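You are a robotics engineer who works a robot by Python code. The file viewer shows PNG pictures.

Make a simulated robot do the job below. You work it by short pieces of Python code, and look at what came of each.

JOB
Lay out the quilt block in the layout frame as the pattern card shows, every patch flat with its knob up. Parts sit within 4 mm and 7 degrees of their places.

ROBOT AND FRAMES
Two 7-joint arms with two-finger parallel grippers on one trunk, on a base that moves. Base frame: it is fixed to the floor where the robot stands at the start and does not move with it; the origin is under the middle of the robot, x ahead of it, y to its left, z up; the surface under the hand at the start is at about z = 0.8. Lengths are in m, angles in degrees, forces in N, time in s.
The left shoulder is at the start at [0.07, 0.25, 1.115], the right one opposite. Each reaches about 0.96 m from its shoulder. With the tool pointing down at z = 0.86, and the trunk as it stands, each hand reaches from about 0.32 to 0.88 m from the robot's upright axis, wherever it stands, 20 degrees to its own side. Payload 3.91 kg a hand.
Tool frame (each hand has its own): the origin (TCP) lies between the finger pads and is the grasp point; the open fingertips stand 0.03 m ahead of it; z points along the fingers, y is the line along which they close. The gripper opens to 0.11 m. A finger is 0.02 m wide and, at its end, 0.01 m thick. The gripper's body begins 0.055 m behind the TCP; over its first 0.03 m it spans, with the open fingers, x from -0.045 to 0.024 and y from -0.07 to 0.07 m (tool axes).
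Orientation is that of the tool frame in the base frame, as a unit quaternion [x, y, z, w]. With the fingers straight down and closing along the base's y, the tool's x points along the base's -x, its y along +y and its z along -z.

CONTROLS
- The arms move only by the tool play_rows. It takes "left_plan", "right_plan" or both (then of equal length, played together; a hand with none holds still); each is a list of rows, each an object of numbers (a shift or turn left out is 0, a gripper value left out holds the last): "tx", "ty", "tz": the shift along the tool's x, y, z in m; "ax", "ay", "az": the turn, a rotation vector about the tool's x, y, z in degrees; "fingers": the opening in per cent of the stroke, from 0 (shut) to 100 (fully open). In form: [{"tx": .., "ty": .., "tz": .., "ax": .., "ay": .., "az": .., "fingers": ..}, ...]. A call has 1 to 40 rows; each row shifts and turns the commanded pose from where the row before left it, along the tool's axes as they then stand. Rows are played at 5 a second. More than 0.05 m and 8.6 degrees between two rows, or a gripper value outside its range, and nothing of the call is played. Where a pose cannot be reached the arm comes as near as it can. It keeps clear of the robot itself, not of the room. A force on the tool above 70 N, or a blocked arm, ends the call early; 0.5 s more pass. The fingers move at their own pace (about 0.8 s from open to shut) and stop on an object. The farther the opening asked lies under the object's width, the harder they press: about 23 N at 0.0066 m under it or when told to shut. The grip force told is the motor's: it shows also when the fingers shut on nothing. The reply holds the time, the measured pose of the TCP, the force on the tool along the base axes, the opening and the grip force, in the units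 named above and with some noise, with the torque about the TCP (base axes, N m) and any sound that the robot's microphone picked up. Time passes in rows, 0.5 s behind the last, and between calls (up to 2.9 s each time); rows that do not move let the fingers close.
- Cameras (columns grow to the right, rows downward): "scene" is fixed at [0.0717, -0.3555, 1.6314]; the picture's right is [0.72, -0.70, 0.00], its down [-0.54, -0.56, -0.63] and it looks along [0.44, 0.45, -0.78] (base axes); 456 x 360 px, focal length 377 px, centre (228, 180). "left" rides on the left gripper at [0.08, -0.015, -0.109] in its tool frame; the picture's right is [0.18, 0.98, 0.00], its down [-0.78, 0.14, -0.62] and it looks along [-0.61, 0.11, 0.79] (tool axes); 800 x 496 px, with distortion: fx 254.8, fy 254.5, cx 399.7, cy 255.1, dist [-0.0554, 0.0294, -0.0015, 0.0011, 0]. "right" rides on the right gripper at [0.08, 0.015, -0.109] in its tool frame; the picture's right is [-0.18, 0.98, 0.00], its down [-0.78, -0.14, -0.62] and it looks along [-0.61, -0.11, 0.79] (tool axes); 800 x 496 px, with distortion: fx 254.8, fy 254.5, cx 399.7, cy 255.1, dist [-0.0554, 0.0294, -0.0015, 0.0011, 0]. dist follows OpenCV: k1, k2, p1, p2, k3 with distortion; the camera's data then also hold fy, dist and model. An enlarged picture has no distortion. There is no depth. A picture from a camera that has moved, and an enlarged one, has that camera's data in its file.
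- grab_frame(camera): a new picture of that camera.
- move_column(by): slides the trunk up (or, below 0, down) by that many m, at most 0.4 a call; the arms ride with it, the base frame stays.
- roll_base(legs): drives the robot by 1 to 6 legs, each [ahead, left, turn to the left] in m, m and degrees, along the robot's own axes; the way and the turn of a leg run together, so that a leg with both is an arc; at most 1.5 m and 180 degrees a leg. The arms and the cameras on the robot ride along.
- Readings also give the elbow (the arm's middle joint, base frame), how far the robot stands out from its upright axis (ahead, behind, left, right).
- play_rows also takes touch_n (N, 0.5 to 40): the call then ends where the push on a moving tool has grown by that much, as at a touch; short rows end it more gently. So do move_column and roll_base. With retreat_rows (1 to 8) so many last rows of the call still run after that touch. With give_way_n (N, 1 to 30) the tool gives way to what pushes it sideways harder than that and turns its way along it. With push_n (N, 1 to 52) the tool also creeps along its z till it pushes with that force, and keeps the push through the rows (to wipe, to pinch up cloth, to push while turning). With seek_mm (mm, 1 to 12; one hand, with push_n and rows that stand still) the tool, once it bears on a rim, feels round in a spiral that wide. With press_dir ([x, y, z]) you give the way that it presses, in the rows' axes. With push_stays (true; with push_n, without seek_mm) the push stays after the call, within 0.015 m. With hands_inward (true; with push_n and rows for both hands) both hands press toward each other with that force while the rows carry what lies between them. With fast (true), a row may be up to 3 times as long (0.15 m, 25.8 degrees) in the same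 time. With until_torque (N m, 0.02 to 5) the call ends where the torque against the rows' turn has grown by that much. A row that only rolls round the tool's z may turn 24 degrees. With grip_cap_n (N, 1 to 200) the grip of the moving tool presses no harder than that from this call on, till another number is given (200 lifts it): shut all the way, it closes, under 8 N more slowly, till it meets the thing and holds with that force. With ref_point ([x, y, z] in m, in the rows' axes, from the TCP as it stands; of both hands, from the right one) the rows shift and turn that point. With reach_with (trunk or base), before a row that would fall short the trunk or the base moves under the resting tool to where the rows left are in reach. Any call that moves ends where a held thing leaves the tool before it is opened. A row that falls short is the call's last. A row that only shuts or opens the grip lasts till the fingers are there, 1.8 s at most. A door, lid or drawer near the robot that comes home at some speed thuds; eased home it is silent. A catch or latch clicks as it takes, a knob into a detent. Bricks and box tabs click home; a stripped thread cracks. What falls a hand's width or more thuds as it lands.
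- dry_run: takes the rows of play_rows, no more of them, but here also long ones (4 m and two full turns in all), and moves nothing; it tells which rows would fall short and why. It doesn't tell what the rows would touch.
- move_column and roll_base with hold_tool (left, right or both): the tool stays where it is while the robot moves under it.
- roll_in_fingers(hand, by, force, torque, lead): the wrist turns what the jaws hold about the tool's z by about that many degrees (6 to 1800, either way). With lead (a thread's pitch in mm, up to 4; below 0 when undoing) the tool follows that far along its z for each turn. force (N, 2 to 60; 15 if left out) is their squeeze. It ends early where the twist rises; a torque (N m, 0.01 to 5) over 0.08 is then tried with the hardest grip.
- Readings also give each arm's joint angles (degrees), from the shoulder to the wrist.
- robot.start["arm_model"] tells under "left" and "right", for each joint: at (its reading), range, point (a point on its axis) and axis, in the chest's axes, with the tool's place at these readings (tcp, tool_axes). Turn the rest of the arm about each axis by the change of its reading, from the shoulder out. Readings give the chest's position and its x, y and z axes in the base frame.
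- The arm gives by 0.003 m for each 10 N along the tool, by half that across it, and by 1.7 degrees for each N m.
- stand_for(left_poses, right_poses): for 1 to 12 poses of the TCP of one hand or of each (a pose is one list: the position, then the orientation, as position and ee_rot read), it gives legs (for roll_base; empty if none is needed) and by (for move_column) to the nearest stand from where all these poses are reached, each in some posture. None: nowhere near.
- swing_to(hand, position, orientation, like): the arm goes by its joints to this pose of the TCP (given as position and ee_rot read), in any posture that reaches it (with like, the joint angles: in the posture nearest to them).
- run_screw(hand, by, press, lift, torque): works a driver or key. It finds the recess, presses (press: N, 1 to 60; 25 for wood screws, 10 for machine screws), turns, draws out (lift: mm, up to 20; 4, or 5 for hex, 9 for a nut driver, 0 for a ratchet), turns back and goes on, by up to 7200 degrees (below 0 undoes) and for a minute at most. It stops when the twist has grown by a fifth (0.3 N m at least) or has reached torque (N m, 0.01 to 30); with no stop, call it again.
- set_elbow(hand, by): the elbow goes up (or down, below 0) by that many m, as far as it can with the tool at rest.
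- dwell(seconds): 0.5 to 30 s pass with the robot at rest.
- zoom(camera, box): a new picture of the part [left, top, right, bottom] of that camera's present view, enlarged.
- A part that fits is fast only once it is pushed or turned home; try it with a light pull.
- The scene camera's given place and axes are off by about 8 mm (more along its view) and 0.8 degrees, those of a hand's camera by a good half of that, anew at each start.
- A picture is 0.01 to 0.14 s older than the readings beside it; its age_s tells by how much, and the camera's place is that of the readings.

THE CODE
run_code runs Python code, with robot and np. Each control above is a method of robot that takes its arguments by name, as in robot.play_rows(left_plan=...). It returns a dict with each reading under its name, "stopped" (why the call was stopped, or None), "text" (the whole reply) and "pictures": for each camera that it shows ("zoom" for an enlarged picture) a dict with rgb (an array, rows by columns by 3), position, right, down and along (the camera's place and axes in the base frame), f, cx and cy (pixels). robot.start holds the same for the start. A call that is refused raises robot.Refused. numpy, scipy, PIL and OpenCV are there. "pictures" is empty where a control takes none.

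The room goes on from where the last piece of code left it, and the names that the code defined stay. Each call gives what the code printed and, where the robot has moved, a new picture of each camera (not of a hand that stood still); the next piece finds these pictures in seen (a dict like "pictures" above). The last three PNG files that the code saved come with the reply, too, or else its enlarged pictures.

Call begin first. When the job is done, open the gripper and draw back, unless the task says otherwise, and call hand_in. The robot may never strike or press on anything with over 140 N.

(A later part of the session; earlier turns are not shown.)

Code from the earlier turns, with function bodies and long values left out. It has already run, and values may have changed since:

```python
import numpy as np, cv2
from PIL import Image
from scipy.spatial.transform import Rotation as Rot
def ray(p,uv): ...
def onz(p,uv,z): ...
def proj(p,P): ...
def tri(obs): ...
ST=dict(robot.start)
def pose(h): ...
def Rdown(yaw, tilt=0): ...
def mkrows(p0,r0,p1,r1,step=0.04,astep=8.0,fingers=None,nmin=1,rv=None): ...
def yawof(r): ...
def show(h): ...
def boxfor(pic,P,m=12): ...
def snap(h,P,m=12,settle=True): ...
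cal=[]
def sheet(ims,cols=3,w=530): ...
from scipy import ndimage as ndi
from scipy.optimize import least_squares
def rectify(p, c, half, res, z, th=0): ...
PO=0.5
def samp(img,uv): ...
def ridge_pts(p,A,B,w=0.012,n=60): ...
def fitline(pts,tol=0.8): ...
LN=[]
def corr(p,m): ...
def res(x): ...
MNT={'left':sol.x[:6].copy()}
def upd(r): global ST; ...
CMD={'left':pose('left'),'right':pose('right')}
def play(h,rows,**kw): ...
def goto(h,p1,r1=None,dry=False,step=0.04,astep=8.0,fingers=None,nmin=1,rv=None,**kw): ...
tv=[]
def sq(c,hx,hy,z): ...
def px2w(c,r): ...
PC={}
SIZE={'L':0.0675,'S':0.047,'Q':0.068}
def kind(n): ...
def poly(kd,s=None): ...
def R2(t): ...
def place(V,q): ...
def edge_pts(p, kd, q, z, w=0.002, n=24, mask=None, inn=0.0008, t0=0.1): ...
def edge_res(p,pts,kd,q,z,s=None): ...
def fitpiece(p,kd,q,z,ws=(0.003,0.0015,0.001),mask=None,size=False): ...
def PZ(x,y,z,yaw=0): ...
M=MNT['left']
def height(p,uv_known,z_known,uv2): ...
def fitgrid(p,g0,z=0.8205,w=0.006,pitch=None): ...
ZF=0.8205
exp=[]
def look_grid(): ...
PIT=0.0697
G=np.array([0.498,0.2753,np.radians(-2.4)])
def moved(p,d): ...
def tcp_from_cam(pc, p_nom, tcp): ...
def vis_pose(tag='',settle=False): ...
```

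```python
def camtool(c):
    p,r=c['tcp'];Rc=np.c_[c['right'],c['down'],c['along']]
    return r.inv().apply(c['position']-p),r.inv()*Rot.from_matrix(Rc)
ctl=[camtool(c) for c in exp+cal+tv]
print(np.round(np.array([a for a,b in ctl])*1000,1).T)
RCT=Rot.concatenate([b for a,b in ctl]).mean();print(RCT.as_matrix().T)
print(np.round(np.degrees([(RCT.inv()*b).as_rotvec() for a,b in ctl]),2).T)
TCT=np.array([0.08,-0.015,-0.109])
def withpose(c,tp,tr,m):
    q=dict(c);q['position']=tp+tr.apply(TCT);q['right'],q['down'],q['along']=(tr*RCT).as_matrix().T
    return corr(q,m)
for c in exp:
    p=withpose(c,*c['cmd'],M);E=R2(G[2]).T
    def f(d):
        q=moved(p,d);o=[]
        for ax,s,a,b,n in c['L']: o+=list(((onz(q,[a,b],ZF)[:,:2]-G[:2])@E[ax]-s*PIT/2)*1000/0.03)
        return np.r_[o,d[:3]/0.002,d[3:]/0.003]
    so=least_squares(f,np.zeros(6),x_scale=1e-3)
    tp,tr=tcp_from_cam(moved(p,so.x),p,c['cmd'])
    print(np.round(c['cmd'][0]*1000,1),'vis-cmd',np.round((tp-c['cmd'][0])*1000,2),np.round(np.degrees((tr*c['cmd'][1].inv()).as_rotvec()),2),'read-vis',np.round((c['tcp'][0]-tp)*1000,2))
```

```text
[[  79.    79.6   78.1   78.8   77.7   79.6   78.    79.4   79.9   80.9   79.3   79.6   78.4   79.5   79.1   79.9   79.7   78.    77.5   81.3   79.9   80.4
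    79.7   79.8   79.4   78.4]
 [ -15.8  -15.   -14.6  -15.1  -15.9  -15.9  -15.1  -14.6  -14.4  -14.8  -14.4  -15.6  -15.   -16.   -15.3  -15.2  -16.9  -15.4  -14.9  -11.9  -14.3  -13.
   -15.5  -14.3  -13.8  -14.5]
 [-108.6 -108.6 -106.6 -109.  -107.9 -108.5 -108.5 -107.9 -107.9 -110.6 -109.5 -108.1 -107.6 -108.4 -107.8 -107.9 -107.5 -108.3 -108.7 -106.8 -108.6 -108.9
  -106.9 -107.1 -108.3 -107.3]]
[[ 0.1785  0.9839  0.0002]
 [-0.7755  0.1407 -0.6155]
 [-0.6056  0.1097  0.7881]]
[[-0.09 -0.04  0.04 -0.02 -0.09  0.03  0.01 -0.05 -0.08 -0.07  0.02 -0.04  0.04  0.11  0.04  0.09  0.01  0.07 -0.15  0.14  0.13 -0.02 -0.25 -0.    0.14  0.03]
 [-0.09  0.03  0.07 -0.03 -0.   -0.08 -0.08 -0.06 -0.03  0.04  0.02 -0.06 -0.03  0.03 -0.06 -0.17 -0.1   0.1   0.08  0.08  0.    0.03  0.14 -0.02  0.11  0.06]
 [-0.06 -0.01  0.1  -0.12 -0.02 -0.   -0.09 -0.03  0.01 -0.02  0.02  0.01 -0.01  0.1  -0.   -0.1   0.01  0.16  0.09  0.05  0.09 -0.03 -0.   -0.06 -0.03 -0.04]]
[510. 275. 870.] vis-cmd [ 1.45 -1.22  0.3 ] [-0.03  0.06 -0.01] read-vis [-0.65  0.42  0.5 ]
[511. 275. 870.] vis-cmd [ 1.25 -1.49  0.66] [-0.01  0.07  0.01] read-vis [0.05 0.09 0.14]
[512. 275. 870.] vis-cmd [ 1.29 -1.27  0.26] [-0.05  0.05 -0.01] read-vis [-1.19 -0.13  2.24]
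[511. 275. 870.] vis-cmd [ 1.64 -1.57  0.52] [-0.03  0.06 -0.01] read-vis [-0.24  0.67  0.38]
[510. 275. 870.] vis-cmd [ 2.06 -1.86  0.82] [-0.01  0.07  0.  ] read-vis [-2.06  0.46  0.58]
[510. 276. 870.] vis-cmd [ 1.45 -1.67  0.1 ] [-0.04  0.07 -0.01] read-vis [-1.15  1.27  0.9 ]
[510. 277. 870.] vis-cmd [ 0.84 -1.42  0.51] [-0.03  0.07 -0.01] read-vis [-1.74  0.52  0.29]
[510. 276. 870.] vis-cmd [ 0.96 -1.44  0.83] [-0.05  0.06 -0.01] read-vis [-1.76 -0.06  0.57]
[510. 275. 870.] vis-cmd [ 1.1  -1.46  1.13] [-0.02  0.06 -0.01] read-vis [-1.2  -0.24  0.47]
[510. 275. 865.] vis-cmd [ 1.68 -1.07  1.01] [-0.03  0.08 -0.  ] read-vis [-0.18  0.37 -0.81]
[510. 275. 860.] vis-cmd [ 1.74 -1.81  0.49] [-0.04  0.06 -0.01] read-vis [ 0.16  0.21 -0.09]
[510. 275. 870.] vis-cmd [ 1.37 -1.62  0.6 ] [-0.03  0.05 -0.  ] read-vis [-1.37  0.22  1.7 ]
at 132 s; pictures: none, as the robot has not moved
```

```python
cal2=[]
for (x,y,zz_,yaw,tilt) in [(0.51,0.275,0.875,-10,0),(0.50,0.275,0.875,40,0),(0.50,0.28,0.875,85,0),(0.50,0.275,0.96,70,0),(0.50,0.275,0.96,-10,0),(0.48,0.275,0.92,-10,20),(0.52,0.275,0.92,-10,-12),(0.50,0.275,0.875,-60,0),(0.50,0.26,0.875,-110,0),(0.49,0.275,0.875,-160,0),(0.50,0.275,0.96,-160,0),(0.50,0.29,0.92,-100,20),(0.50,0.275,0.96,-90,0),(0.50,0.275,1.02,-30,0)]:
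    t=goto('left',[x,y,zz_],Rdown(yaw,tilt),dry=True)
    if 'every row' not in t: print(t);continue
    goto('left',[x,y,zz_],Rdown(yaw,tilt));c=snap('left',sq(G,0.085,0.085,ZF),m=0);c['cmd']=CMD['left'];c['J']=ST['left_joint angles']
    x_,fun,c['L']=fitgrid(withpose(c,*c['cmd'],M),G,w=0.008);cal2.append(c)
    p,r_=pose('left');pc,rc=CMD['left']
    print(yaw,'read-cmd',np.round((p-pc)*1000,1),np.round(np.degrees((r_*rc.inv()).as_rotvec()),2),np.round(x_*[1000,1000,57.3,1000],2),len(c['L']),c['J'][6])
def res2(x,use):
    m=x[:6];g=x[6:9];zz,pit=x[9:11];E=R2(g[2]).T;o=[];Rt=Rot.from_rotvec([x[11],x[12],0]);c0=np.array([0.5,0.275,ZF])
    for c in cal2:
        tp,tr=c[use];tp=c0+Rt.apply(tp-c0);tr=Rt*tr
        q=withpose(c,tp,tr,m)
        for ax,s,a,b,n in c['L']: o+=list(((onz(q,[a,b],zz)[:,:2]-g[:2])@E[ax]-s*pit/2)*1000)
    return np.array(o)
for use in('tcp','cmd'):
    so=least_squares(res2,np.r_[M,G,ZF,PIT,0,0],x_scale=1e-3,args=(use,));J=so.jac
    print(use,np.round(so.x*1000,2),np.std(so.fun));print(np.round(np.sqrt(np.diag(np.linalg.inv(J.T@J)))*np.std(so.fun)*2000,2))
print(np.round(so.fun,2))
```

```text
-10 read-cmd [-0.9  0.9  0.6] [0.13 0.22 0.02] [496.65 275.41  -2.39  69.59] 4 33.8
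40 read-cmd [1.4 0.4 1.7] [-0.04  0.11 -0.01] [496.61 275.81  -2.37  69.44] 4 83.9
85 read-cmd [-0.6  0.2 -0.2] [ 0.09  0.24 -0.27] [497.35 276.71  -2.14  69.56] 4 127.5
70 read-cmd [0.7 0.3 2.2] [ 0.16 -0.03  0.05] [496.93 276.06  -2.52  69.6 ] 4 109.4
-10 read-cmd [ 0.1 -0.4  0.4] [-0.02 -0.23  0.02] [496.74 276.35  -2.41  69.53] 4 29.3
-10 read-cmd [ 1.2 -0.7  2. ] [ 0.09 -0.01 -0.04] [496.64 276.36  -2.35  69.5 ] 4 28.4
-10 read-cmd [ 1.9 -0.3  1.5] [0.13 0.12 0.09] [496.15 275.93  -2.41  69.61] 4 35.4
-60 read-cmd [ 1.6 -0.5  2. ] [0.06 0.1  0.1 ] [495.85 275.34  -2.52  69.54] 4 -15.3
-110 read-cmd [-0.5  0.5  1.1] [0.25 0.04 0.05] [495.82 275.95  -2.36  69.51] 4 -61.7
-160 read-cmd [-0.6  0.8  0.7] [ 0.   -0.   -0.19] [495.66 276.57  -2.25  69.56] 4 -113.9
-160 read-cmd [-0.7  0.9  0. ] [ 0.   -0.   -0.08] [495.92 275.84  -2.28  69.86] 4 -120.4
-100 read-cmd [-0.2 -0.6  0.8] [-0.06 -0.06  0.1 ] [495.85 276.3   -2.52  69.54] 4 -39.7
-90 read-cmd [ 0.4 -0.4  0.6] [-0.   -0.   -0.16] [495.93 276.19  -2.14  69.73] 4 -50.7
-30 read-cmd [ 0.5 -0.5  0.6] [0.28 0.16 0.09] [497.77 274.9   -2.4   69.84] 4 6.9
tcp [  1.58  -1.    -4.49   6.44  -4.44  -0.54 496.63 276.56 -42.07 821.59  69.24  -0.14  -2.36] 0.6333645091504339
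[0.89 1.73 1.62 4.58 4.85 6.19 0.19 0.19 7.25 2.65 1.01 5.56 5.31]
cmd [  1.89  -0.46  -5.45   5.54  -7.61   1.23 496.37 276.18 -44.33 820.71  69.59  -2.02   0.3 ] 0.4341762714715721
[0.61 1.18 1.11 3.13 3.31 4.22 0.13 0.13 4.95 1.8  0.69 3.78 3.61]
[ 0.13  0.21  0.33  0.03 -0.07 -0.26 -0.05 -0.22 -0.24 -0.15 -0.19 -0.37  0.1  -0.07 -0.19 -0.33  0.55  0.33  0.81  0.18  0.11  0.86 -0.2   0.74  0.46 -0.32
  0.02  0.23 -0.1  -0.78 -0.26 -0.92 -0.12  0.01 -0.21 -0.19  0.62  0.52  0.73  0.42  0.18 -0.04  0.21 -0.39  0.53  0.41  0.43  0.38 -0.67 -0.44 -0.61 -0.55
  0.46  0.2   0.57  0.2  -0.47  0.13 -0.35  0.06 -0.1  -0.57 -0.18 -0.75  0.05  0.17  0.07  0.01 -0.16 -0.25 -0.2  -0.24 -0.19 -0.42 -0.17 -0.53 -0.1  -0.05
 -0.27  0.1   0.13 -0.02  0.38  0.18 -0.6  -0.53 -0.39 -0.16 -0.36 -0.04 -0.31 -0.07  0.49  0.33  0.51  0.12  0.08 -0.6   0.08 -0.39  0.08  0.89  0.24  0.97
  0.64  0.81  0.98  0.96 -0.74 -1.   -0.49 -0.78]
at 161 s; pictures: scene, left, 352_zoom.png, 357_zoom.png, 362_zoom.png
```

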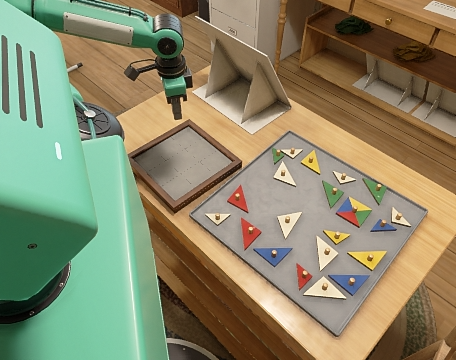

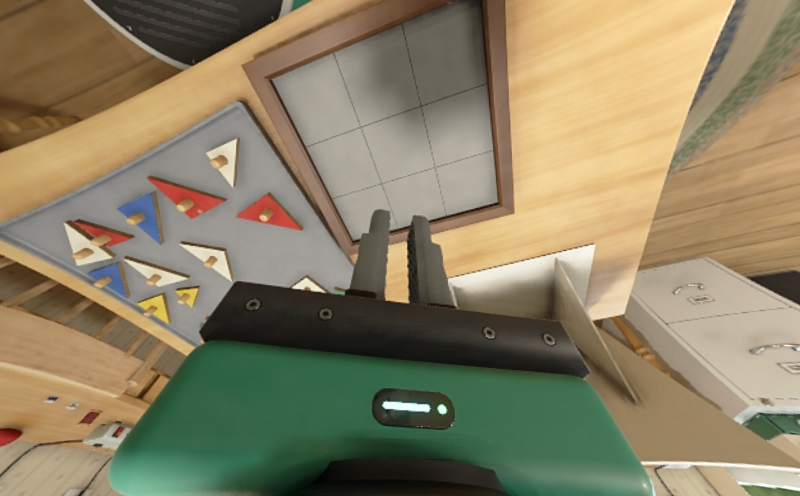

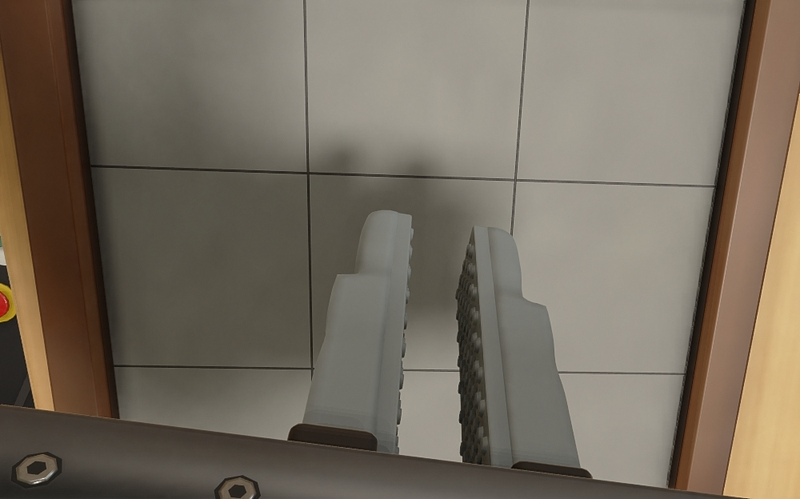

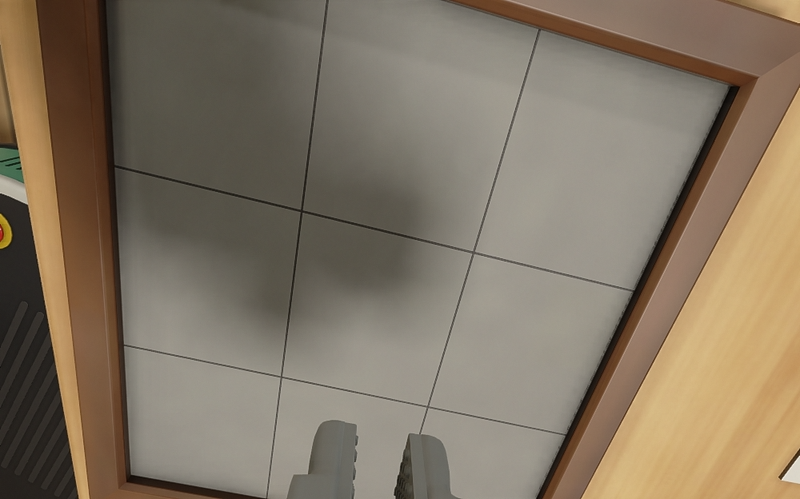

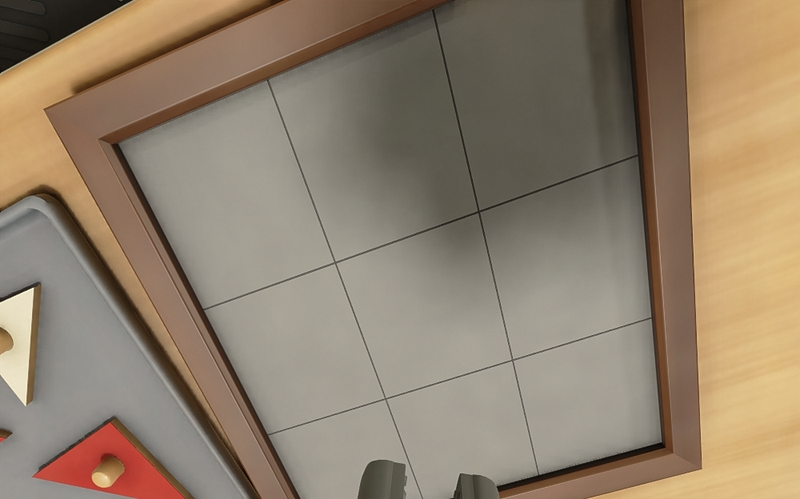

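```python
def pnp(c,L,g,p,pit):
    E=R2(g[2]).T
    def f(d):
        q=moved(p,d);o=[]
        for ax,s,a,b,n in L: o+=list(((onz(q,[a,b],ZF)[:,:2]-g[:2])@E[ax]-s*pit/2)*1000/0.03)
        return np.r_[o,d[:3]/0.01,d[3:]/0.02]
    so=least_squares(f,np.zeros(6),x_scale=1e-3);return moved(p,so.x),np.std(so.fun[:-6])*0.03
G=np.array([0.4964,0.2762,np.radians(-2.4)])
VC=[]
for c in cal2:
    q,e=pnp(c,c['L'],G,withpose(c,*c['cmd'],M),PIT);VC.append((c,q,0))
G_old=np.array([0.5491,0.3226,-0.0014])
for k,c in enumerate(cal):
    L=[l[1:] for l in LN if l[0]==k];q,e=pnp(c,L,G_old,corr(c,M),PIT);VC.append((c,q,1))
def res3(x):
    m=x[:6];sc=1+x[6];o=[]
    for c,q,grp in VC:
        d=x[7+6*grp:13+6*grp];g=(G,G_old)[grp];c0=np.r_[g[:2],ZF];Rd=Rot.from_rotvec(d[3:])
        pos=c0+d[:3]+Rd.apply((q['position']-c0)*sc);Rq=Rd*Rot.from_matrix(np.c_[q['right'],q['down'],q['along']])
        w=withpose(c,*(c['cmd'] if grp==0 else c['tcp']),m);Rw=Rot.from_matrix(np.c_[w['right'],w['down'],w['along']])
        dr=(Rq*Rw.inv()).as_rotvec();tp=c['tcp'][0]
        dp=pos-w['position']+np.cross(dr,tp-w['position'])
        o+=list(dp/(0.0005,0.0009)[grp])+list(dr/np.radians(0.13))
    return np.r_[o,x[9]/0.001,x[15]/0.001]
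so=least_squares(res3,np.zeros(19),x_scale=1e-3);J=so.jac
print(np.round(so.x*1000,2));print(np.round(np.sqrt(np.diag(np.linalg.inv(J.T@J)))*1000,2));print(np.round(so.fun[:-2].reshape(-1,6),1))
```

```text
[ 1.32 -1.47 -6.08  2.37 -3.83 -3.35  5.12  0.01  0.   -0.88 -1.49 -0.53  3.07 -1.58  0.76  0.49  0.44  0.71  3.15]
[0.33 0.37 0.65 0.5  2.18 2.93 2.38 0.15 0.16 0.58 0.62 0.62 3.62 0.32 0.32 0.65 0.74 0.73 3.67]
[[ 0.4  0.5 -0.3  0.3  1.1  0.4]
 [ 0.7  0.3  0.4 -0.7  0.8  0.2]
 [-0.7 -0.5 -0.3  0.   0.5 -1.7]
 [-0.5 -0.1  0.4  1.4 -0.5  1.2]
 [-0.9 -0.6  1.1 -0.6 -1.1  0.3]
 [-0.5 -1.6  0.5  0.2 -0.7 -0.2]
 [ 1.3 -0.1  0.3  0.1  0.1  0.6]
 [ 0.9  1.  -0.  -0.1  1.1  1.1]
 [ 0.3  0.   0.1  0.8  0.  -0.2]
 [ 0.6  0.  -0.2 -0.2  0.1 -1.1]
 [-0.5  0.9 -1.1 -0.3 -0.2 -0.7]
 [-0.4 -0.4  0.3 -0.4 -0.8  1.1]
 [ 0.1 -0.5 -0.3 -0.9 -0.4 -1.7]
 [-0.7  1.1 -0.4  0.7  1.1  0.4]
 [ 0.1  0.6 -0.1  0.1 -0.4  0.7]
 [-0.7 -1.3  0.   1.3 -0.2 -0. ]
 [ 0.5  1.2 -0.2  0.6 -0.1 -0.3]
 [-0.4  0.8 -0.9  0.2 -1.1 -0.3]
 [-0.8 -1.1 -0.6 -0.5  0.3 -0. ]
 [ 0.3  0.3 -0.  -0.3  1.1 -0.3]
 [ 0.3 -1.3  0.1 -1.  -0.6  0.1]
 [ 1.   0.2 -0.4  0.1 -0.3 -0. ]
 [-0.6  0.5  0.8 -0.5 -0.2 -0.2]
 [ 0.5  0.   0.8  0.4  1.5  0.3]]
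at 161 s; pictures: none, as the robot has not moved
```

```python
M=so.x[:6].copy();MNT['left']=M;PIT=0.070;ZF=0.8198
G=np.array([0.4964,0.2762,np.radians(-2.3)])
VC=[]
for c in cal2:
    q,e=pnp(c,c['L'],G,withpose(c,*c['cmd'],M),PIT);VC.append(q)
    print(np.round((q['position']-withpose(c,*c['cmd'],M)['position'])*1000,1),end=' ')
def lab(p):
    if 'lab' not in p: p['lab']=cv2.GaussianBlur(np.sqrt(p['rgb'].astype(np.float32)+4)*16,(0,0),0.7)
    return p['lab']
def side_profile(p,g,side,z,rng,along=(-0.06,0.06)):
    n=R2(g[2]+side*np.pi/2)@[1,0];d=np.array([-n[1],n[0]]);img=lab(p);out=[]
    for t in np.linspace(*along,25):
        uv=proj(p,np.c_[g[:2]+d*t+np.outer(rng,n),np.full(len(rng),z)])
        if uv.min()<2 or uv[:,0].max()>797 or uv[:,1].max()>495: continue
        out.append(np.stack([samp(img[...,k],uv) for k in range(3)],1))
    return (np.median(out,0) if len(out)>8 else None),(p['position'][:2]-g[:2])@n,p['position'][2]-z
rng=np.arange(0.098,0.135,0.0001);rowsim=[]
print()
for k,p in enumerate(VC):
    for side in range(4):
        pr,co,hh=side_profile(p,G,side,ZF+0.010,rng)
        if pr is None: continue
        g=np.linalg.norm(np.gradient(pr,axis=0),axis=1);g=ndi.gaussian_filter1d(g,1.5)
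        pk=[(round(float(rng[i])*1000,1),int(g[i]*10)) for i in range(1,len(g)-1) if g[i]>0.8 and g[i]>=g[i-1] and g[i]>g[i+1]]
        print(k,side,'slope %.2f'%((0.11-co)/hh),pk)
```

```text
[ 0.6 -0.1  0.1] [0.6 0.2 0.4] [-0.6 -0.5 -0.3] [-0.1 -0.7 -0.2] [-0.5 -0.5  0.4] [-0.3 -1.1  0.2] [ 0.8 -0.4  0.3] [0.8 0.1 0.3] [ 0.3 -0.5  0.3] [ 0.5 -0.5 -0.1] [-0.1 -0.1 -0.6] [-0.4 -0.5  0.2] [ 0.5 -0.4 -0.3] [ 0.2 -0.1  0.1] 
0 1 slope 0.72 [(99.0, 150), (100.1, 11), (100.8, 9), (103.5, 49), (107.5, 36), (123.2, 112)]
0 3 slope 0.67 [(99.5, 126), (100.6, 10), (101.5, 9), (103.9, 69), (107.6, 27), (108.5, 71), (109.2, 25), (123.5, 88), (126.4, 28), (127.9, 44), (129.5, 36), (130.3, 8)]
1 0 slope 1.00 [(102.5, 63), (108.3, 29), (123.2, 81)]
1 1 slope 1.13 [(102.5, 51), (106.8, 21), (109.1, 23), (123.0, 33)]
1 2 slope 0.39 [(100.8, 11), (102.1, 130), (103.0, 15), (104.7, 82), (107.9, 44), (108.7, 26), (123.3, 115), (124.6, 10), (130.7, 8), (131.3, 8), (132.6, 26), (133.1, 23), (133.6, 19), (134.5, 9)]
1 3 slope 0.26 [(103.2, 80), (104.0, 22), (104.5, 42), (105.1, 74), (107.9, 37), (108.7, 107), (122.7, 114), (123.3, 135), (127.6, 85), (129.1, 9), (131.4, 12), (133.8, 54)]
2 0 slope 0.61 [(99.2, 69), (100.1, 98), (101.8, 15), (103.8, 66), (105.3, 8), (108.5, 40), (121.7, 8), (123.4, 95)]
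2 2 slope 0.78 [(98.4, 147), (99.7, 9), (103.2, 62), (107.7, 20), (122.8, 26), (123.9, 8), (133.8, 33)]
3 0 slope 0.49 [(100.2, 71), (101.0, 105), (102.3, 20), (104.2, 68), (106.5, 14), (108.6, 47), (123.4, 105)]
3 2 slope 0.42 [(100.0, 8), (101.6, 122), (102.7, 11), (104.4, 75), (107.8, 28), (123.2, 92), (124.8, 8), (131.8, 8), (132.8, 27), (133.8, 40)]
4 1 slope 0.47 [(98.8, 8), (101.2, 144), (102.3, 17), (104.3, 45), (108.2, 45), (109.1, 21), (122.4, 18), (123.3, 118)]
4 3 slope 0.43 [(101.5, 116), (102.6, 14), (104.6, 86), (107.7, 39), (108.6, 92), (122.6, 68), (123.4, 78), (125.6, 82), (126.8, 20), (127.4, 10), (129.7, 11), (130.7, 22), (133.4, 42)]
5 1 slope 0.54 [(99.0, 8), (100.5, 156), (102.3, 11), (104.0, 50), (107.8, 40), (109.1, 19), (123.3, 122)]
5 3 slope 0.43 [(99.6, 12), (101.5, 115), (102.7, 15), (104.6, 92), (107.8, 42), (108.6, 101), (122.7, 83), (123.3, 48), (126.3, 17), (127.0, 18), (127.5, 14), (128.7, 9), (129.8, 15), (131.3, 14), (133.4, 44)]
6 1 slope 0.60 [(98.2, 9), (100.0, 153), (101.2, 14), (102.2, 11), (103.9, 47), (107.6, 32), (123.2, 121)]
6 3 slope 0.60 [(100.1, 121), (101.3, 12), (104.0, 75), (107.5, 26), (108.5, 58), (123.4, 83), (126.6, 28), (128.3, 40), (129.6, 33)]
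7 0 slope 1.03 [(102.5, 54), (107.6, 36), (109.2, 12), (121.5, 8), (123.1, 70)]
7 1 slope 0.30 [(101.1, 8), (101.7, 8), (102.9, 128), (103.7, 23), (104.4, 34), (104.9, 38), (108.5, 72), (123.3, 179)]
7 2 slope 0.36 [(99.9, 8), (100.8, 9), (102.4, 137), (103.3, 19), (104.2, 36), (104.8, 45), (107.8, 18), (108.6, 35), (109.1, 24), (122.7, 28), (123.3, 112), (130.8, 12), (132.1, 183), (133.0, 38), (134.0, 9)]
7 3 slope 1.09 [(102.2, 53), (107.4, 26), (109.1, 15), (123.4, 64), (127.8, 12), (128.5, 12), (129.4, 30)]
8 0 slope 0.59 [(100.2, 120), (102.3, 15), (103.8, 65), (108.5, 55), (122.4, 42), (123.3, 129)]
8 2 slope 0.80 [(98.4, 135), (103.3, 49), (107.2, 19), (108.7, 23), (122.8, 21), (123.8, 21), (127.4, 27), (128.2, 39), (129.7, 30)]
9 1 slope 0.42 [(99.6, 9), (101.8, 157), (103.1, 16), (104.6, 46), (107.7, 17), (108.5, 32), (123.3, 158)]
9 3 slope 0.97 [(102.8, 52), (108.3, 17), (123.5, 43), (125.6, 29), (126.7, 30)]
10 0 slope 0.14 [(102.0, 10), (103.3, 91), (105.2, 35), (107.2, 16), (108.8, 120), (122.6, 152), (123.3, 203)]
10 1 slope 0.27 [(100.6, 9), (101.5, 8), (102.9, 91), (104.9, 40), (108.5, 43), (122.6, 34), (123.4, 135)]
10 3 slope 0.64 [(99.6, 106), (103.8, 63), (107.2, 9), (108.5, 23), (123.3, 59), (124.7, 14), (125.3, 13), (125.8, 11), (126.6, 8), (127.0, 8), (131.7, 39)]
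11 0 slope 0.52 [(100.1, 97), (100.8, 105), (102.7, 17), (104.1, 70), (108.5, 88), (122.5, 68), (123.3, 152)]
11 2 slope 0.46 [(101.3, 104), (102.9, 11), (104.3, 48), (108.4, 15), (123.3, 123), (130.1, 155), (131.1, 67), (132.6, 40), (133.8, 30)]
12 0 slope 0.51 [(100.8, 124), (102.2, 18), (104.0, 67), (108.5, 77), (109.5, 9), (122.4, 43), (123.3, 106)]
12 2 slope 0.40 [(101.9, 108), (103.1, 14), (104.6, 49), (108.2, 30), (109.1, 31), (122.4, 24), (123.3, 102), (133.5, 171), (134.5, 22)]
13 1 slope 0.28 [(102.9, 111), (104.8, 41), (108.4, 65), (109.5, 16), (122.5, 31), (123.4, 112)]
13 3 slope 0.45 [(99.0, 9), (101.3, 100), (102.8, 9), (104.5, 89), (107.5, 32), (108.6, 59), (109.6, 10), (122.5, 39), (123.4, 52), (127.1, 63), (129.4, 17), (130.5, 16), (131.6, 19), (132.7, 17), (134.6, 42)]
at 161 s; pictures: none, as the robot has not moved
```

```python
try:
    import shapely;print('shapely',shapely.__version__)
except Exception as e: print(e)
TH=0.008;ZP=0.8128;HI=0.1058;HO=0.1233;HR=0.010
SIZE.update(L=0.0688,S=0.0483,Q=0.0693)
def cardxy(u,v): return np.array([(1.5-v)*PIT,(1.5-u)*PIT])
def tgt(r,a,b):
    V=np.array([cardxy(*r),cardxy(*a),cardxy(*b)]);c=V.mean(0);d=V[0]-c;kd='L' if np.linalg.norm(V[1]-V[0])>0.06 else 'S'
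    # the inset patch shares its incentre with the nominal outline
    u=d/np.linalg.norm(d);leg=np.linalg.norm(V[1]-V[0]);k=(np.sqrt(2)/3-(np.sqrt(2)-1))
    c=c+u*k*(leg-SIZE[kd])
    return np.r_[c,np.arctan2(d[1],d[0])]
TDEF=[('CL_a',(0,0),(1,0),(0,1)),('RL_a',(1,1),(1,0),(0,1)),('RL_b',(1,1),(1,0),(2,1)),('CS_top',(1.5,.5),(1,0),(2,0)),('BS',(1.5,.5),(2,0),(2,1)),
('BL_a',(2,1),(2,0),(3,1)),('CL_b',(3,0),(2,0),(3,1)),('RS',(.5,1.5),(0,1),(1,1)),('CS_left',(.5,1.5),(0,1),(0,2)),('GL_a',(1,2),(1,1),(0,2)),
('BL_b',(2,1),(3,1),(2,2)),('CS_right',(2.5,1.5),(3,1),(3,2)),('YS',(2.5,1.5),(2,2),(3,2)),('GL_b',(1,2),(0,2),(1,3)),('CL_c',(0,3),(0,2),(1,3)),
('GS',(1.5,2.5),(1,2),(1,3)),('CS_bot',(1.5,2.5),(1,3),(2,3)),('YL_a',(2,2),(1,2),(2,3)),('YL_b',(2,2),(3,2),(2,3)),('CL_d',(3,3),(3,2),(2,3))]
def mktargets():
    T={n:tgt(r,a,b) for n,r,a,b in TDEF};T['SQ']=np.zeros(3);return T
TG=mktargets()
def knob_off(kd): return np.array([0.0 if kd=='Q' else SIZE[kd]*(np.sqrt(2)/3-(np.sqrt(2)-1)),0])
def knob(kd,q): return q[:2]+R2(q[2])@knob_off(kd)
def comp(a,b): return np.r_[a[:2]+R2(a[2])@b[:2],a[2]+b[2]]
def inv(a): return np.r_[-R2(-a[2])@a[:2],-a[2]]
def wrap(a): return (a+np.pi)%(2*np.pi)-np.pi
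def fmt(q): return '(%.2f, %.2f mm, %.2f deg)'%(q[0]*1000,q[1]*1000,np.degrees(wrap(q[2])))
PLACED={}
def hull_mask(p,polys,grow=0):
    m=np.zeros(p['rgb'].shape[:2],np.uint8)
    for P in polys:
        P=np.array(P,float)
        if ((P-p['position'])@p['along']).min()<0.005: continue
        uv=np.clip(proj(p,P)-PO,-1e4,1e4);cv2.fillConvexPoly(m,cv2.convexHull(np.round(uv).astype(np.int32)),1)
    if grow: m=cv2.dilate(m,np.ones((2*grow+1,)*2,np.uint8))
    return m
def boxp(xs,ys,zs): return np.array([[x,y,z] for x in xs for y in ys for z in zs])
def hand_polys(tp,tr,w):
    B=[]
    for s in(-1,1):
        B.append(boxp((-0.013,0.013),(s*(w/2-0.003),s*(w/2+0.012)),(0.032,-0.005)))
        B.append(boxp((-0.014,0.015),(s*(w/2-0.003),s*(w/2+0.018)),(0.008,-0.06)))
    B.append(boxp((-0.045,0.027),(-0.075,0.075),(-0.05,-0.09)))
    return [tp+tr.apply(b) for b in B]
def prism(V,z0,z1): return np.r_[np.c_[V,np.full(len(V),z0)],np.c_[V,np.full(len(V),z1)]]
CIRC=np.array([[np.cos(a),np.sin(a)] for a in np.linspace(0,2*np.pi,12,endpoint=False)])
def knob_poly(kd,q,ztop): return prism(knob(kd,q)+CIRC*0.007,ztop,ztop+0.018)
def body_poly(kd,q,ztop,gr=0.003): return prism(place(poly(kd,SIZE[kd]+gr*(2 if kd=='Q' else 3.4)),q),ztop-TH,ztop)
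def line_pts(p,A,B,nrm,w,mode,mask,n):
    img=lab(p);gimg=p.setdefault('gry',img.mean(2));Hh,W=gimg.shape;out=[]
    s=np.arange(-w-0.0012,w+0.0012,0.00005);ok=np.abs(s)<=w
    for t in np.linspace(0,1,n):
        P=A+(B-A)*t+np.outer(s,nrm)
        if ((P[0]-p['position'])@p['along'])<0.02: continue
        uv=proj(p,P)
        if uv.min()<3 or uv[:,0].max()>W-3 or uv[:,1].max()>Hh-3: continue
        if mask[uv[::10,1].astype(int),uv[::10,0].astype(int)].any(): continue
        ppm=np.linalg.norm(uv[-1]-uv[0])/(len(s)-1)
        g=ndi.gaussian_filter1d(samp(gimg,uv),max(1,0.5/ppm))
        if mode=='ridge':
            k=int(max(0.0007/0.00005,1.8/ppm));k=min(k,23);r=np.minimum(np.roll(g,k),np.roll(g,-k))-g;r2=np.roll(g,k)+np.roll(g,-k)-2*g;r2[~ok]=-99;j=np.argmax(r2)
            if r[j]<4: continue
        else:
            r=np.gradient(g)/ppm*mode;r[~ok]=-99;j=np.argmax(r)
            if r[j]<3: continue
        if not(ok[j-2] and ok[j+2]): continue
        out.append(uv[j])
    return out
def frame_feats(p,w,mask,maskrim):
    F=[];E=R2(G[2]).T
    for side in range(4):
        n=R2(G[2]+side*np.pi/2)@[1,0];d=np.array([-n[1],n[0]]);n3=np.r_[n,0];co=(p['position'][:2]-G[:2])@n
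        for off,z,mode,ext,mk,nm in((PIT/2,0,'ridge',0.1,mask,'g'),(0.1059,0,-1,0.098,mask,'f'),(HO,HR,1,0.115,maskrim,'o')):
            if nm=='f' and co>0.085: continue
            if nm=='o' and co>0.115: continue
            A=np.r_[G[:2]+n*off-d*ext,ZF+z];B=np.r_[G[:2]+n*off+d*ext,ZF+z]
            pts=line_pts(p,A,B,n3,w,mode,mk,50)
            if len(pts)>=5: F.append((nm+str(side),p,np.array(pts),n,off,ZF+z))
    return F
def localize(c,held=None,ws=(0.003,0.0012,0.0007),verbose=False,d0=None):
    # returns 6-dof correction d of the camera pose (rotation about the camera) relative to the frame at G
    tp,tr=c['cmd'];p0=withpose(c,tp,tr,M);lab(c);p0['lab']=c['lab'];p0['gry']=c['lab'].mean(2)
    hp=hand_polys(tp,tr,c.get('open',0.013))
    if held is not None:
        kd,qw,zt=held;hp+=[body_poly(kd,qw,zt),knob_poly(kd,qw,zt)]
    mh=hull_mask(p0,hp,2);d=np.zeros(6) if d0 is None else d0.copy();lev=tp+tr.apply([0,0,0.03])-p0['position']
    for w in ws:
        p=moved(p0,d)
        kp=[knob_poly(kind(n),comp(G,q),ZF+TH) for n,q in PLACED.items()]
        bp=[body_poly(kind(n),comp(G,q),ZF+TH,0.001) for n,q in PLACED.items()]
        mr=mh|hull_mask(p,kp,1);F=frame_feats(p,w,mr|hull_mask(p,bp,1),mr)
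        def f(d,full=False):
            q=moved(p0,d);o=[((onz(q,pts,z)[:,:2]-G[:2])@n-off)*1000 for nm,_,pts,n,off,z in F]
            if full: return o
            dt=d[:3]+np.cross(d[3:],lev)
            return np.r_[np.concatenate(o+[[]])*0.5,0.1*dt/0.002,0.1*d[3:5]/0.0025,0.1*d[5]/0.005]
        for loss,fs in(('soft_l1',0.15),('cauchy',0.12)): d=least_squares(f,d,x_scale=1e-3,loss=loss,f_scale=fs).x
    o=f(d,True);info={F[i][0]:(int((np.abs(o[i])<0.35).sum()),round(float(np.median(o[i])),2)) for i in range(len(F))}
    dt=d[:3]+np.cross(d[3:],lev)
    if verbose: print('  loc dt',np.round(dt*1000,2),'dr',np.round(np.degrees(d[3:]),2),info)
    return d,dt,info
for c,q in list(zip(cal2,VC))[:8]:
    d,dt,info=localize(c,verbose=True)
im=np.zeros((700,700,3),np.uint8);COL={'C':(235,225,190),'R':(200,40,40),'B':(40,70,170),'G':(50,140,60),'Y':(230,195,40),'S':(128,128,128)}
for n,q in TG.items():
    V=place(poly(kind(n)),q);cv2.fillPoly(im,[np.int32(350-V[:,::-1]*3000)],COL[n[0]]);cv2.circle(im,tuple(int(a) for a in 350-knob(kind(n),q)[::-1]*3000),18,(120,80,40),-1)
Image.fromarray(im).save('a.png')
```

```text
No module named 'shapely'
  loc dt [0.09 0.23 0.29] dr [ 0.08  0.32 -0.04] {'g0': (31, 0.09), 'g1': (30, 0.1), 'f1': (39, -0.2), 'o1': (22, 0.15), 'g2': (50, 0.05), 'g3': (29, 0.1), 'f3': (39, -0.05)}
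  loc dt [ 0.24 -0.03  0.59] dr [ 0.06  0.07 -0.08] {'g0': (21, 0.04), 'f0': (21, -0.15), 'o0': (15, 0.15), 'g1': (21, 0.1), 'f1': (25, -0.1), 'o1': (19, 0.05), 'g2': (50, 0.06), 'f2': (32, -0.3), 'o2': (33, 0.15), 'g3': (50, 0.05), 'f3': (10, -0.39), 'o3': (18, 0.26)}
  loc dt [-0.32 -0.34  0.23] dr [-0.    0.19 -0.26] {'g0': (26, 0.1), 'f0': (37, -0.14), 'o0': (19, 0.16), 'g1': (30, 0.05), 'g2': (29, 0.1), 'f2': (42, -0.05), 'o2': (15, 0.04), 'g3': (50, 0.01), 'f3': (0, 0.61)}
  loc dt [-0.04  0.01  0.39] dr [0.2  0.03 0.09] {'g0': (33, 0.01), 'f0': (34, -0.3), 'o0': (39, 0.12), 'g1': (44, 0.05), 'g2': (43, 0.05), 'f2': (45, -0.3), 'o2': (39, 0.15), 'g3': (50, 0.02)}
  loc dt [ 0.01 -0.36  1.13] dr [-0.09  0.11 -0.07] {'g0': (50, 0.05), 'g1': (35, 0.1), 'f1': (40, -0.2), 'o1': (26, 0.2), 'g2': (50, 0.05), 'g3': (37, 0.1), 'f3': (44, -0.1), 'o3': (0, 0.45)}
  loc dt [-0.08 -0.73  0.81] dr [ 0.02  0.02 -0.08] {'g0': (9, 0.05), 'g1': (15, 0.11), 'f1': (37, -0.19), 'o1': (21, 0.2), 'g2': (47, 0.0), 'g3': (16, 0.05), 'f3': (28, -0.1), 'o3': (0, 0.4)}
  loc dt [ 0.75 -0.06  0.61] dr [-0.02  0.23 -0.03] {'g0': (50, 0.05), 'g1': (39, 0.1), 'f1': (36, -0.2), 'o1': (22, 0.15), 'g2': (50, 0.05), 'g3': (38, 0.1), 'f3': (39, -0.05)}
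  loc dt [0.36 0.53 0.31] dr [-0.09  0.14  0.06] {'g0': (23, 0.05), 'f0': (29, -0.1), 'o0': (24, 0.1), 'g1': (50, 0.05), 'f1': (0, -0.41), 'o1': (28, 0.09), 'g2': (50, 0.05), 'f2': (24, -0.3), 'o2': (31, 0.25), 'g3': (22, 0.1), 'f3': (16, -0.11), 'o3': (4, 0.09)}
at 161 s; pictures: a.png
```

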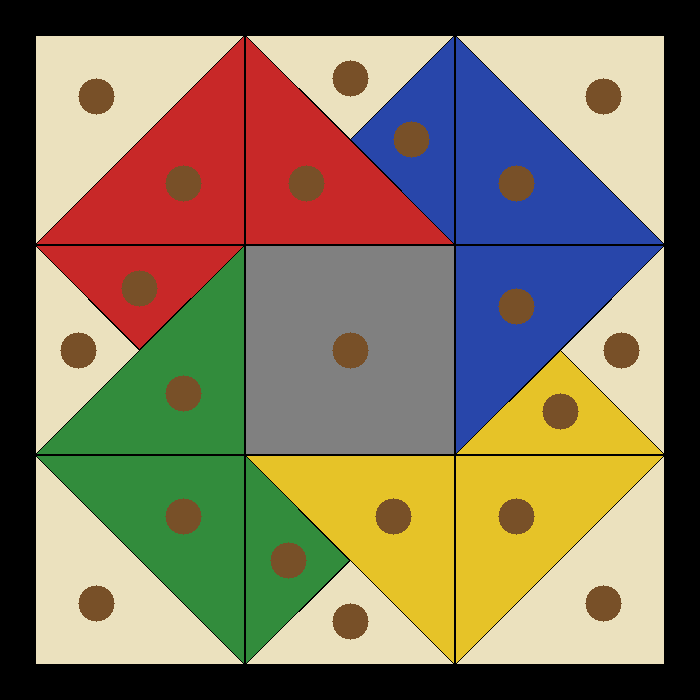

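```python
H='left'
def frame_feats(p,w,mask,maskrim):
    F=[]
    for side in range(4):
        n=R2(G[2]+side*np.pi/2)@[1,0];d=np.array([-n[1],n[0]]);n3=np.r_[n,0];co=(p['position'][:2]-G[:2])@n
        for off,z,mode,ext,mk,nm in((0.03505,0,'ridge',0.1,mask,'g'),(0.10570,0,-1,0.098,mask,'f'),(0.12345,HR,1,0.115,maskrim,'o')):
            if nm=='f' and co>0.085: continue
            if nm=='o' and co>0.115: continue
            A=np.r_[G[:2]+n*off-d*ext,ZF+z];B=np.r_[G[:2]+n*off+d*ext,ZF+z]
            pts=line_pts(p,A,B,n3,w,mode,mk,50)
            if len(pts)>=5: F.append((nm+str(side),p,np.array(pts),n,off,ZF+z))
    return F
BIAS=np.array([0.0003,0.0,0.0009])
def play(h,rows,**kw):
    p,rr=CMD[h]
    for i in range(0,len(rows),40):
        ch=rows[i:i+40];r=upd(robot.play_rows(**{h+'_plan':ch},**kw));path=[(p,rr)]
        for w in ch:
            p=p+rr.apply([w.get('tx',0),w.get('ty',0),w.get('tz',0)])
            rr=rr*Rot.from_rotvec(np.radians([w.get('ax',0),w.get('ay',0),w.get('az',0)]));path.append((p,rr))
        if r.get('stopped'):
            a,b=path[0][0],path[-1][0];pm=pose(h)[0]-BIAS
            if (path[0][1].inv()*rr).magnitude()<0.02 and np.linalg.norm(b-a)>1e-5:
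                u=(b-a)/np.linalg.norm(b-a);CMD[h]=(a+u*((pm-a)@u),rr)
            else: CMD[h]=(pm,pose(h)[1])
            return r
        CMD[h]=(p,rr)
    return r
def fing(v,**kw): return play(H,[{'fingers':float(v)}],**kw)
FULL={'rgb':np.zeros((496,800,3),np.uint8),'f':254.8,'fy':254.5,'cx':399.7,'cy':255.1,'dist':np.array([-0.0554,0.0294,-0.0015,0.0011,0])}
def shot(P,m=6,settle=False):
    if settle: upd(robot.dwell(seconds=0.5))
    g=withpose(FULL,*CMD[H],M);P=np.array(P,float)
    P=P[((P-g['position'])@g['along'])>0.04]
    b=boxfor(g,P,m);b[3]=min(b[3],320)
    c=dict(robot.zoom(camera=H,box=b)['pictures']['zoom']);c['tcp']=pose(H);c['cmd']=CMD[H];c['open']=ST[H+'_opening']
    return c
def cam(c,d=None):
    lab(c);p=withpose(c,*c['cmd'],M)
    return p if d is None else moved(p,d)
def toolmask(c,p,extra=()):
    p0=cam(c);return (hull_mask(p0,hand_polys(*c['cmd'],c['open']),2)|hull_mask(p,list(extra),1)).astype(np.float32)
def fitz(p,kd,q,z,mask,ws=(0.003,0.0015,0.0008),zs=0.0007):
    # pose and top height of a patch of known size
    q=np.array(q,float);z0=z
    for w in ws:
        pts=edge_pts(p,kd,q,z,w,mask=mask,t0=0.2 if w>0.002 else 0.08,n=30)
        if len(pts)<10: return None
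        f=lambda x: np.r_[edge_res(p,pts,kd,x[:3],x[3]),0.15*(x[3]-z0)/zs]
        x=np.r_[q,z]
        for loss,fs in(('soft_l1',0.3),('cauchy',0.15)): so=least_squares(f,x,x_scale=[1e-3,1e-3,0.03,1e-3],loss=loss,f_scale=fs);x=so.x
        q,z=x[:3],x[3]
    ok=np.abs(so.fun[:-1])<0.3
    cnt=[int(sum(o and a==e for o,(a,_) in zip(ok,pts))) for e in range(len(poly(kd)))]
    return dict(q=q,z=z,cnt=cnt,rms=float(np.sqrt(np.mean(so.fun[:-1][ok]**2))) if ok.any() else 9,pts=[a for a,o in zip(pts,ok) if o])
def overlay(c,p,items):
    im=c['rgb'].copy()
    for kd,q,z,col in items:
        V=place(poly(kd),q);uv=proj(p,np.c_[V,np.full(len(V),z)])-PO
        cv2.polylines(im,[np.int32(np.round(uv*16))],True,col,1,cv2.LINE_AA,4)
    return im
def ptsof(kd,q,z,gr=0.012):
    V=place(poly(kd,SIZE[kd]+gr*3),q);return np.c_[V,np.full(len(V),z)]
def safe_goto(p,r=None,**kw):
    t=goto(H,p,r,dry=True,**{k:v for k,v in kw.items() if k in('rv',)})
    if 'every row' not in t: raise RuntimeError(t)
    r_=goto(H,p,r,**kw)
    if r_.get('stopped'): raise RuntimeError(r_['stopped'])
    return r_
YAW=[yawof(CMD[H][1])]
def mv(p,yaw=None,**kw):
    # move with an unwrapped yaw
    if yaw is None: return safe_goto(p,**kw)
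    cur=YAW[0]+np.degrees(wrap(np.radians(yawof(CMD[H][1])-YAW[0])))
    if abs(yaw-cur)>150:
        safe_goto((CMD[H][0]+np.array(p))/2,Rdown((yaw+cur)/2),**kw)
    r=safe_goto(p,Rdown(yaw),**kw);YAW[0]=yaw;return r
def hover_pick(n,yaw):
    kd=kind(n);k=knob(kd,PC[n])
    if CMD[H][0][2]<0.91: mv(np.r_[CMD[H][0][:2],0.92])
    if k[0]>0.66 and k[1]>-0.05: mv([0.60,0.02,0.92],yaw,fingers=24)
    mv([k[0],k[1],0.92],yaw,fingers=24);mv([k[0],k[1],0.885],step=0.02)
    c=shot(ptsof(kd,PC[n],ZP),settle=True);p=cam(c)
    f=fitz(p,kd,PC[n],ZP,toolmask(c,p,[knob_poly(kd,PC[n],ZP)]),ws=(0.004,0.002,0.0008))
    print(n,'tray',fmt(f['q']),'was',fmt(PC[n]),'z %.1f'%(f['z']*1000),f['cnt'],'%.2f'%f['rms'],'J7',ST['left_joint angles'][6])
    return c,p,f
c,p,f=hover_pick('CL4',20)
print(fitpiece(p,'L',f['q'],ZP,ws=(0.001,),size=True,mask=toolmask(c,p))['s'])
im=overlay(c,p,[('L',f['q'],f['z'],(255,0,255))])
for hh in(0,0.016):
    uv=proj(p,np.c_[knob('L',f['q'])+CIRC*0.006,np.full(12,f['z']+hh)])-PO;cv2.polylines(im,[np.int32(np.round(uv*16))],True,(0,255,255),1,cv2.LINE_AA,4)
Image.fromarray(im).resize((1600,998)).save('a.png')
```

```text
CL4 tray (474.89, -247.53 mm, 40.33 deg) was (474.84, -250.23 mm, 39.88 deg) z 813.9 [20, 30, 17] 0.03 J7 124.6
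0.06920343918512697
at 166 s; pictures: scene, left, a.png
```

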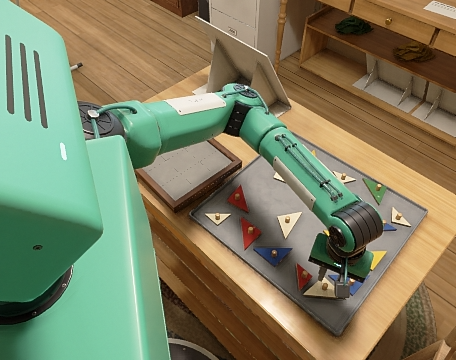

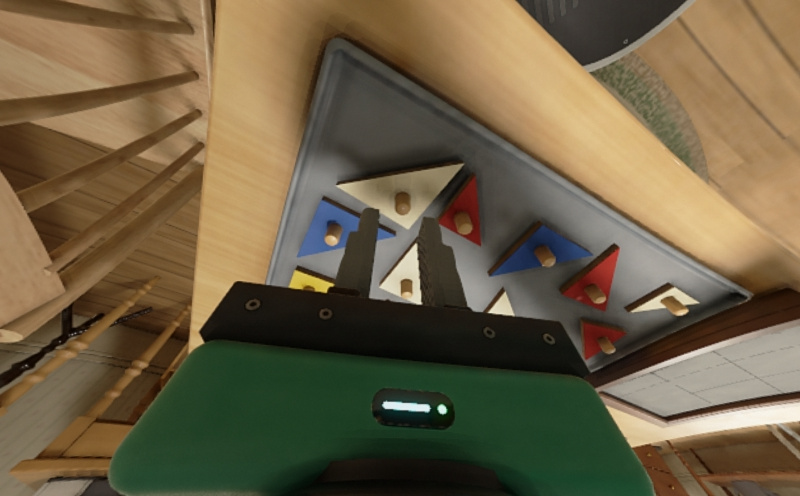

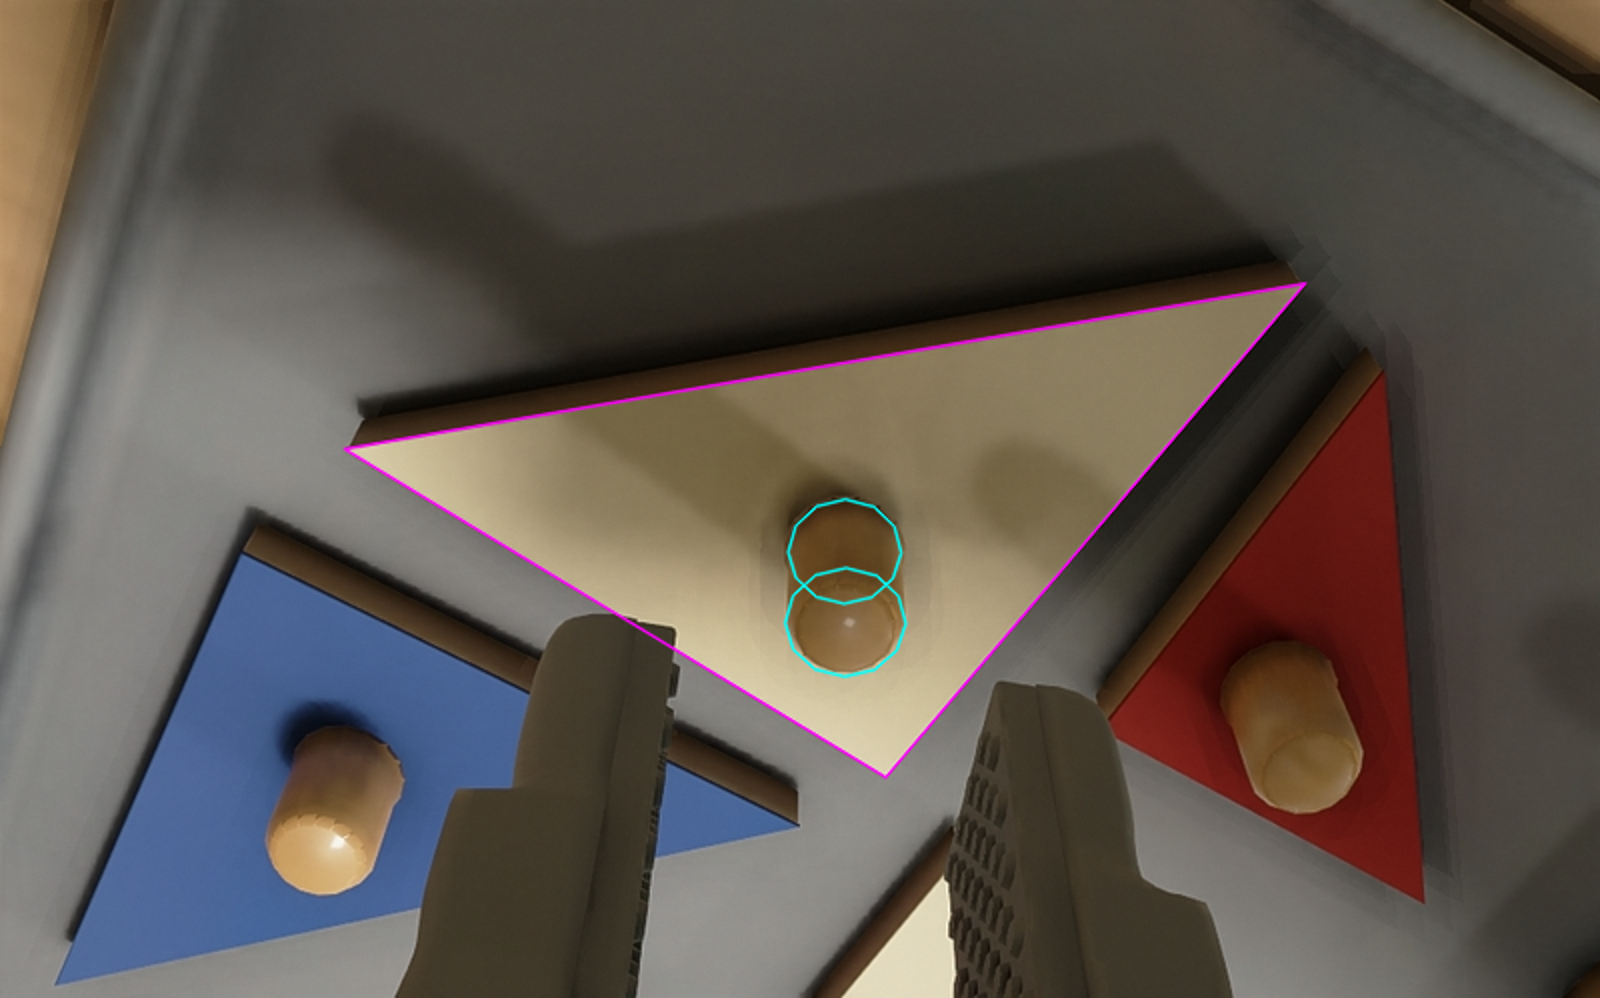

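```python
def hand2d(): return np.r_[CMD[H][0][:2],np.radians(yawof(CMD[H][1]))]
HELD={}
def grip(n,f):
    kd=kind(n);k=knob(kd,f['q']);zg=f['z']+0.0335
    mv([k[0],k[1],0.867],step=0.01)
    r=goto(H,[k[0],k[1],zg],step=0.005,touch_n=6)
    if r.get('stopped'): raise RuntimeError('touched on the way down')
    play(H,[{'fingers':0},{},{}],grip_cap_n=18)
    print('  grip open',ST['left_opening'],'force',ST['left_grasp_force'],'F',ST['left_force'])
    if not 0.007<ST['left_opening']<0.014: raise RuntimeError('bad grip')
    HELD.clear();HELD.update(n=n,kd=kd,rel=comp(inv(hand2d()),f['q']),dz=f['z']-CMD[H][0][2])
    mv([k[0],k[1],zg+0.015],step=0.005);mv([k[0],k[1],0.92],step=0.02)
def held_world(): return HELD['kd'],comp(hand2d(),HELD['rel']),CMD[H][0][2]+HELD['dz']
def inhand(settle=True,upd_=True,ws=(0.003,0.0012,0.0008),zs=0.0005):
    kd,q,z=held_world();c=shot(ptsof(kd,q,z,0.006),settle=settle);p=cam(c)
    f=fitz(p,kd,q,z,toolmask(c,p,[knob_poly(kd,q,z)]),ws=ws,zs=zs)
    rel=comp(inv(hand2d()),f['q'])
    print('  in hand: change',fmt(np.r_[rel[:2]-HELD['rel'][:2],rel[2]-HELD['rel'][2]]),'knob',np.round(knob(kd,rel)*1000,2),'dz %.2f'%((f['z']-CMD[H][0][2])*1000),f['cnt'],'%.2f'%f['rms'])
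    if upd_: HELD['rel']=rel;HELD['dz']=f['z']-CMD[H][0][2]
    return c,p,f
grip('CL4',f)
c,p,f=inhand()
print(fitpiece(p,'L',f['q'],CMD[H][0][2]-0.0335,ws=(0.001,),size=True,mask=toolmask(c,p))['s'])
Image.fromarray(overlay(c,p,[('L',f['q'],f['z'],(255,0,255))])).resize((1600,998)).save('a.png')
```

```text
grip open 0.0107 force 15.5 F [-0.2, 0.3, 1.5]
  in hand: change (-0.41, -0.33 mm, 0.14 deg) knob [-0.41 -0.33] dz -33.24 [15, 27, 9] 0.10
0.06894703917716492
at 172 s; pictures: scene, left, a.png
```

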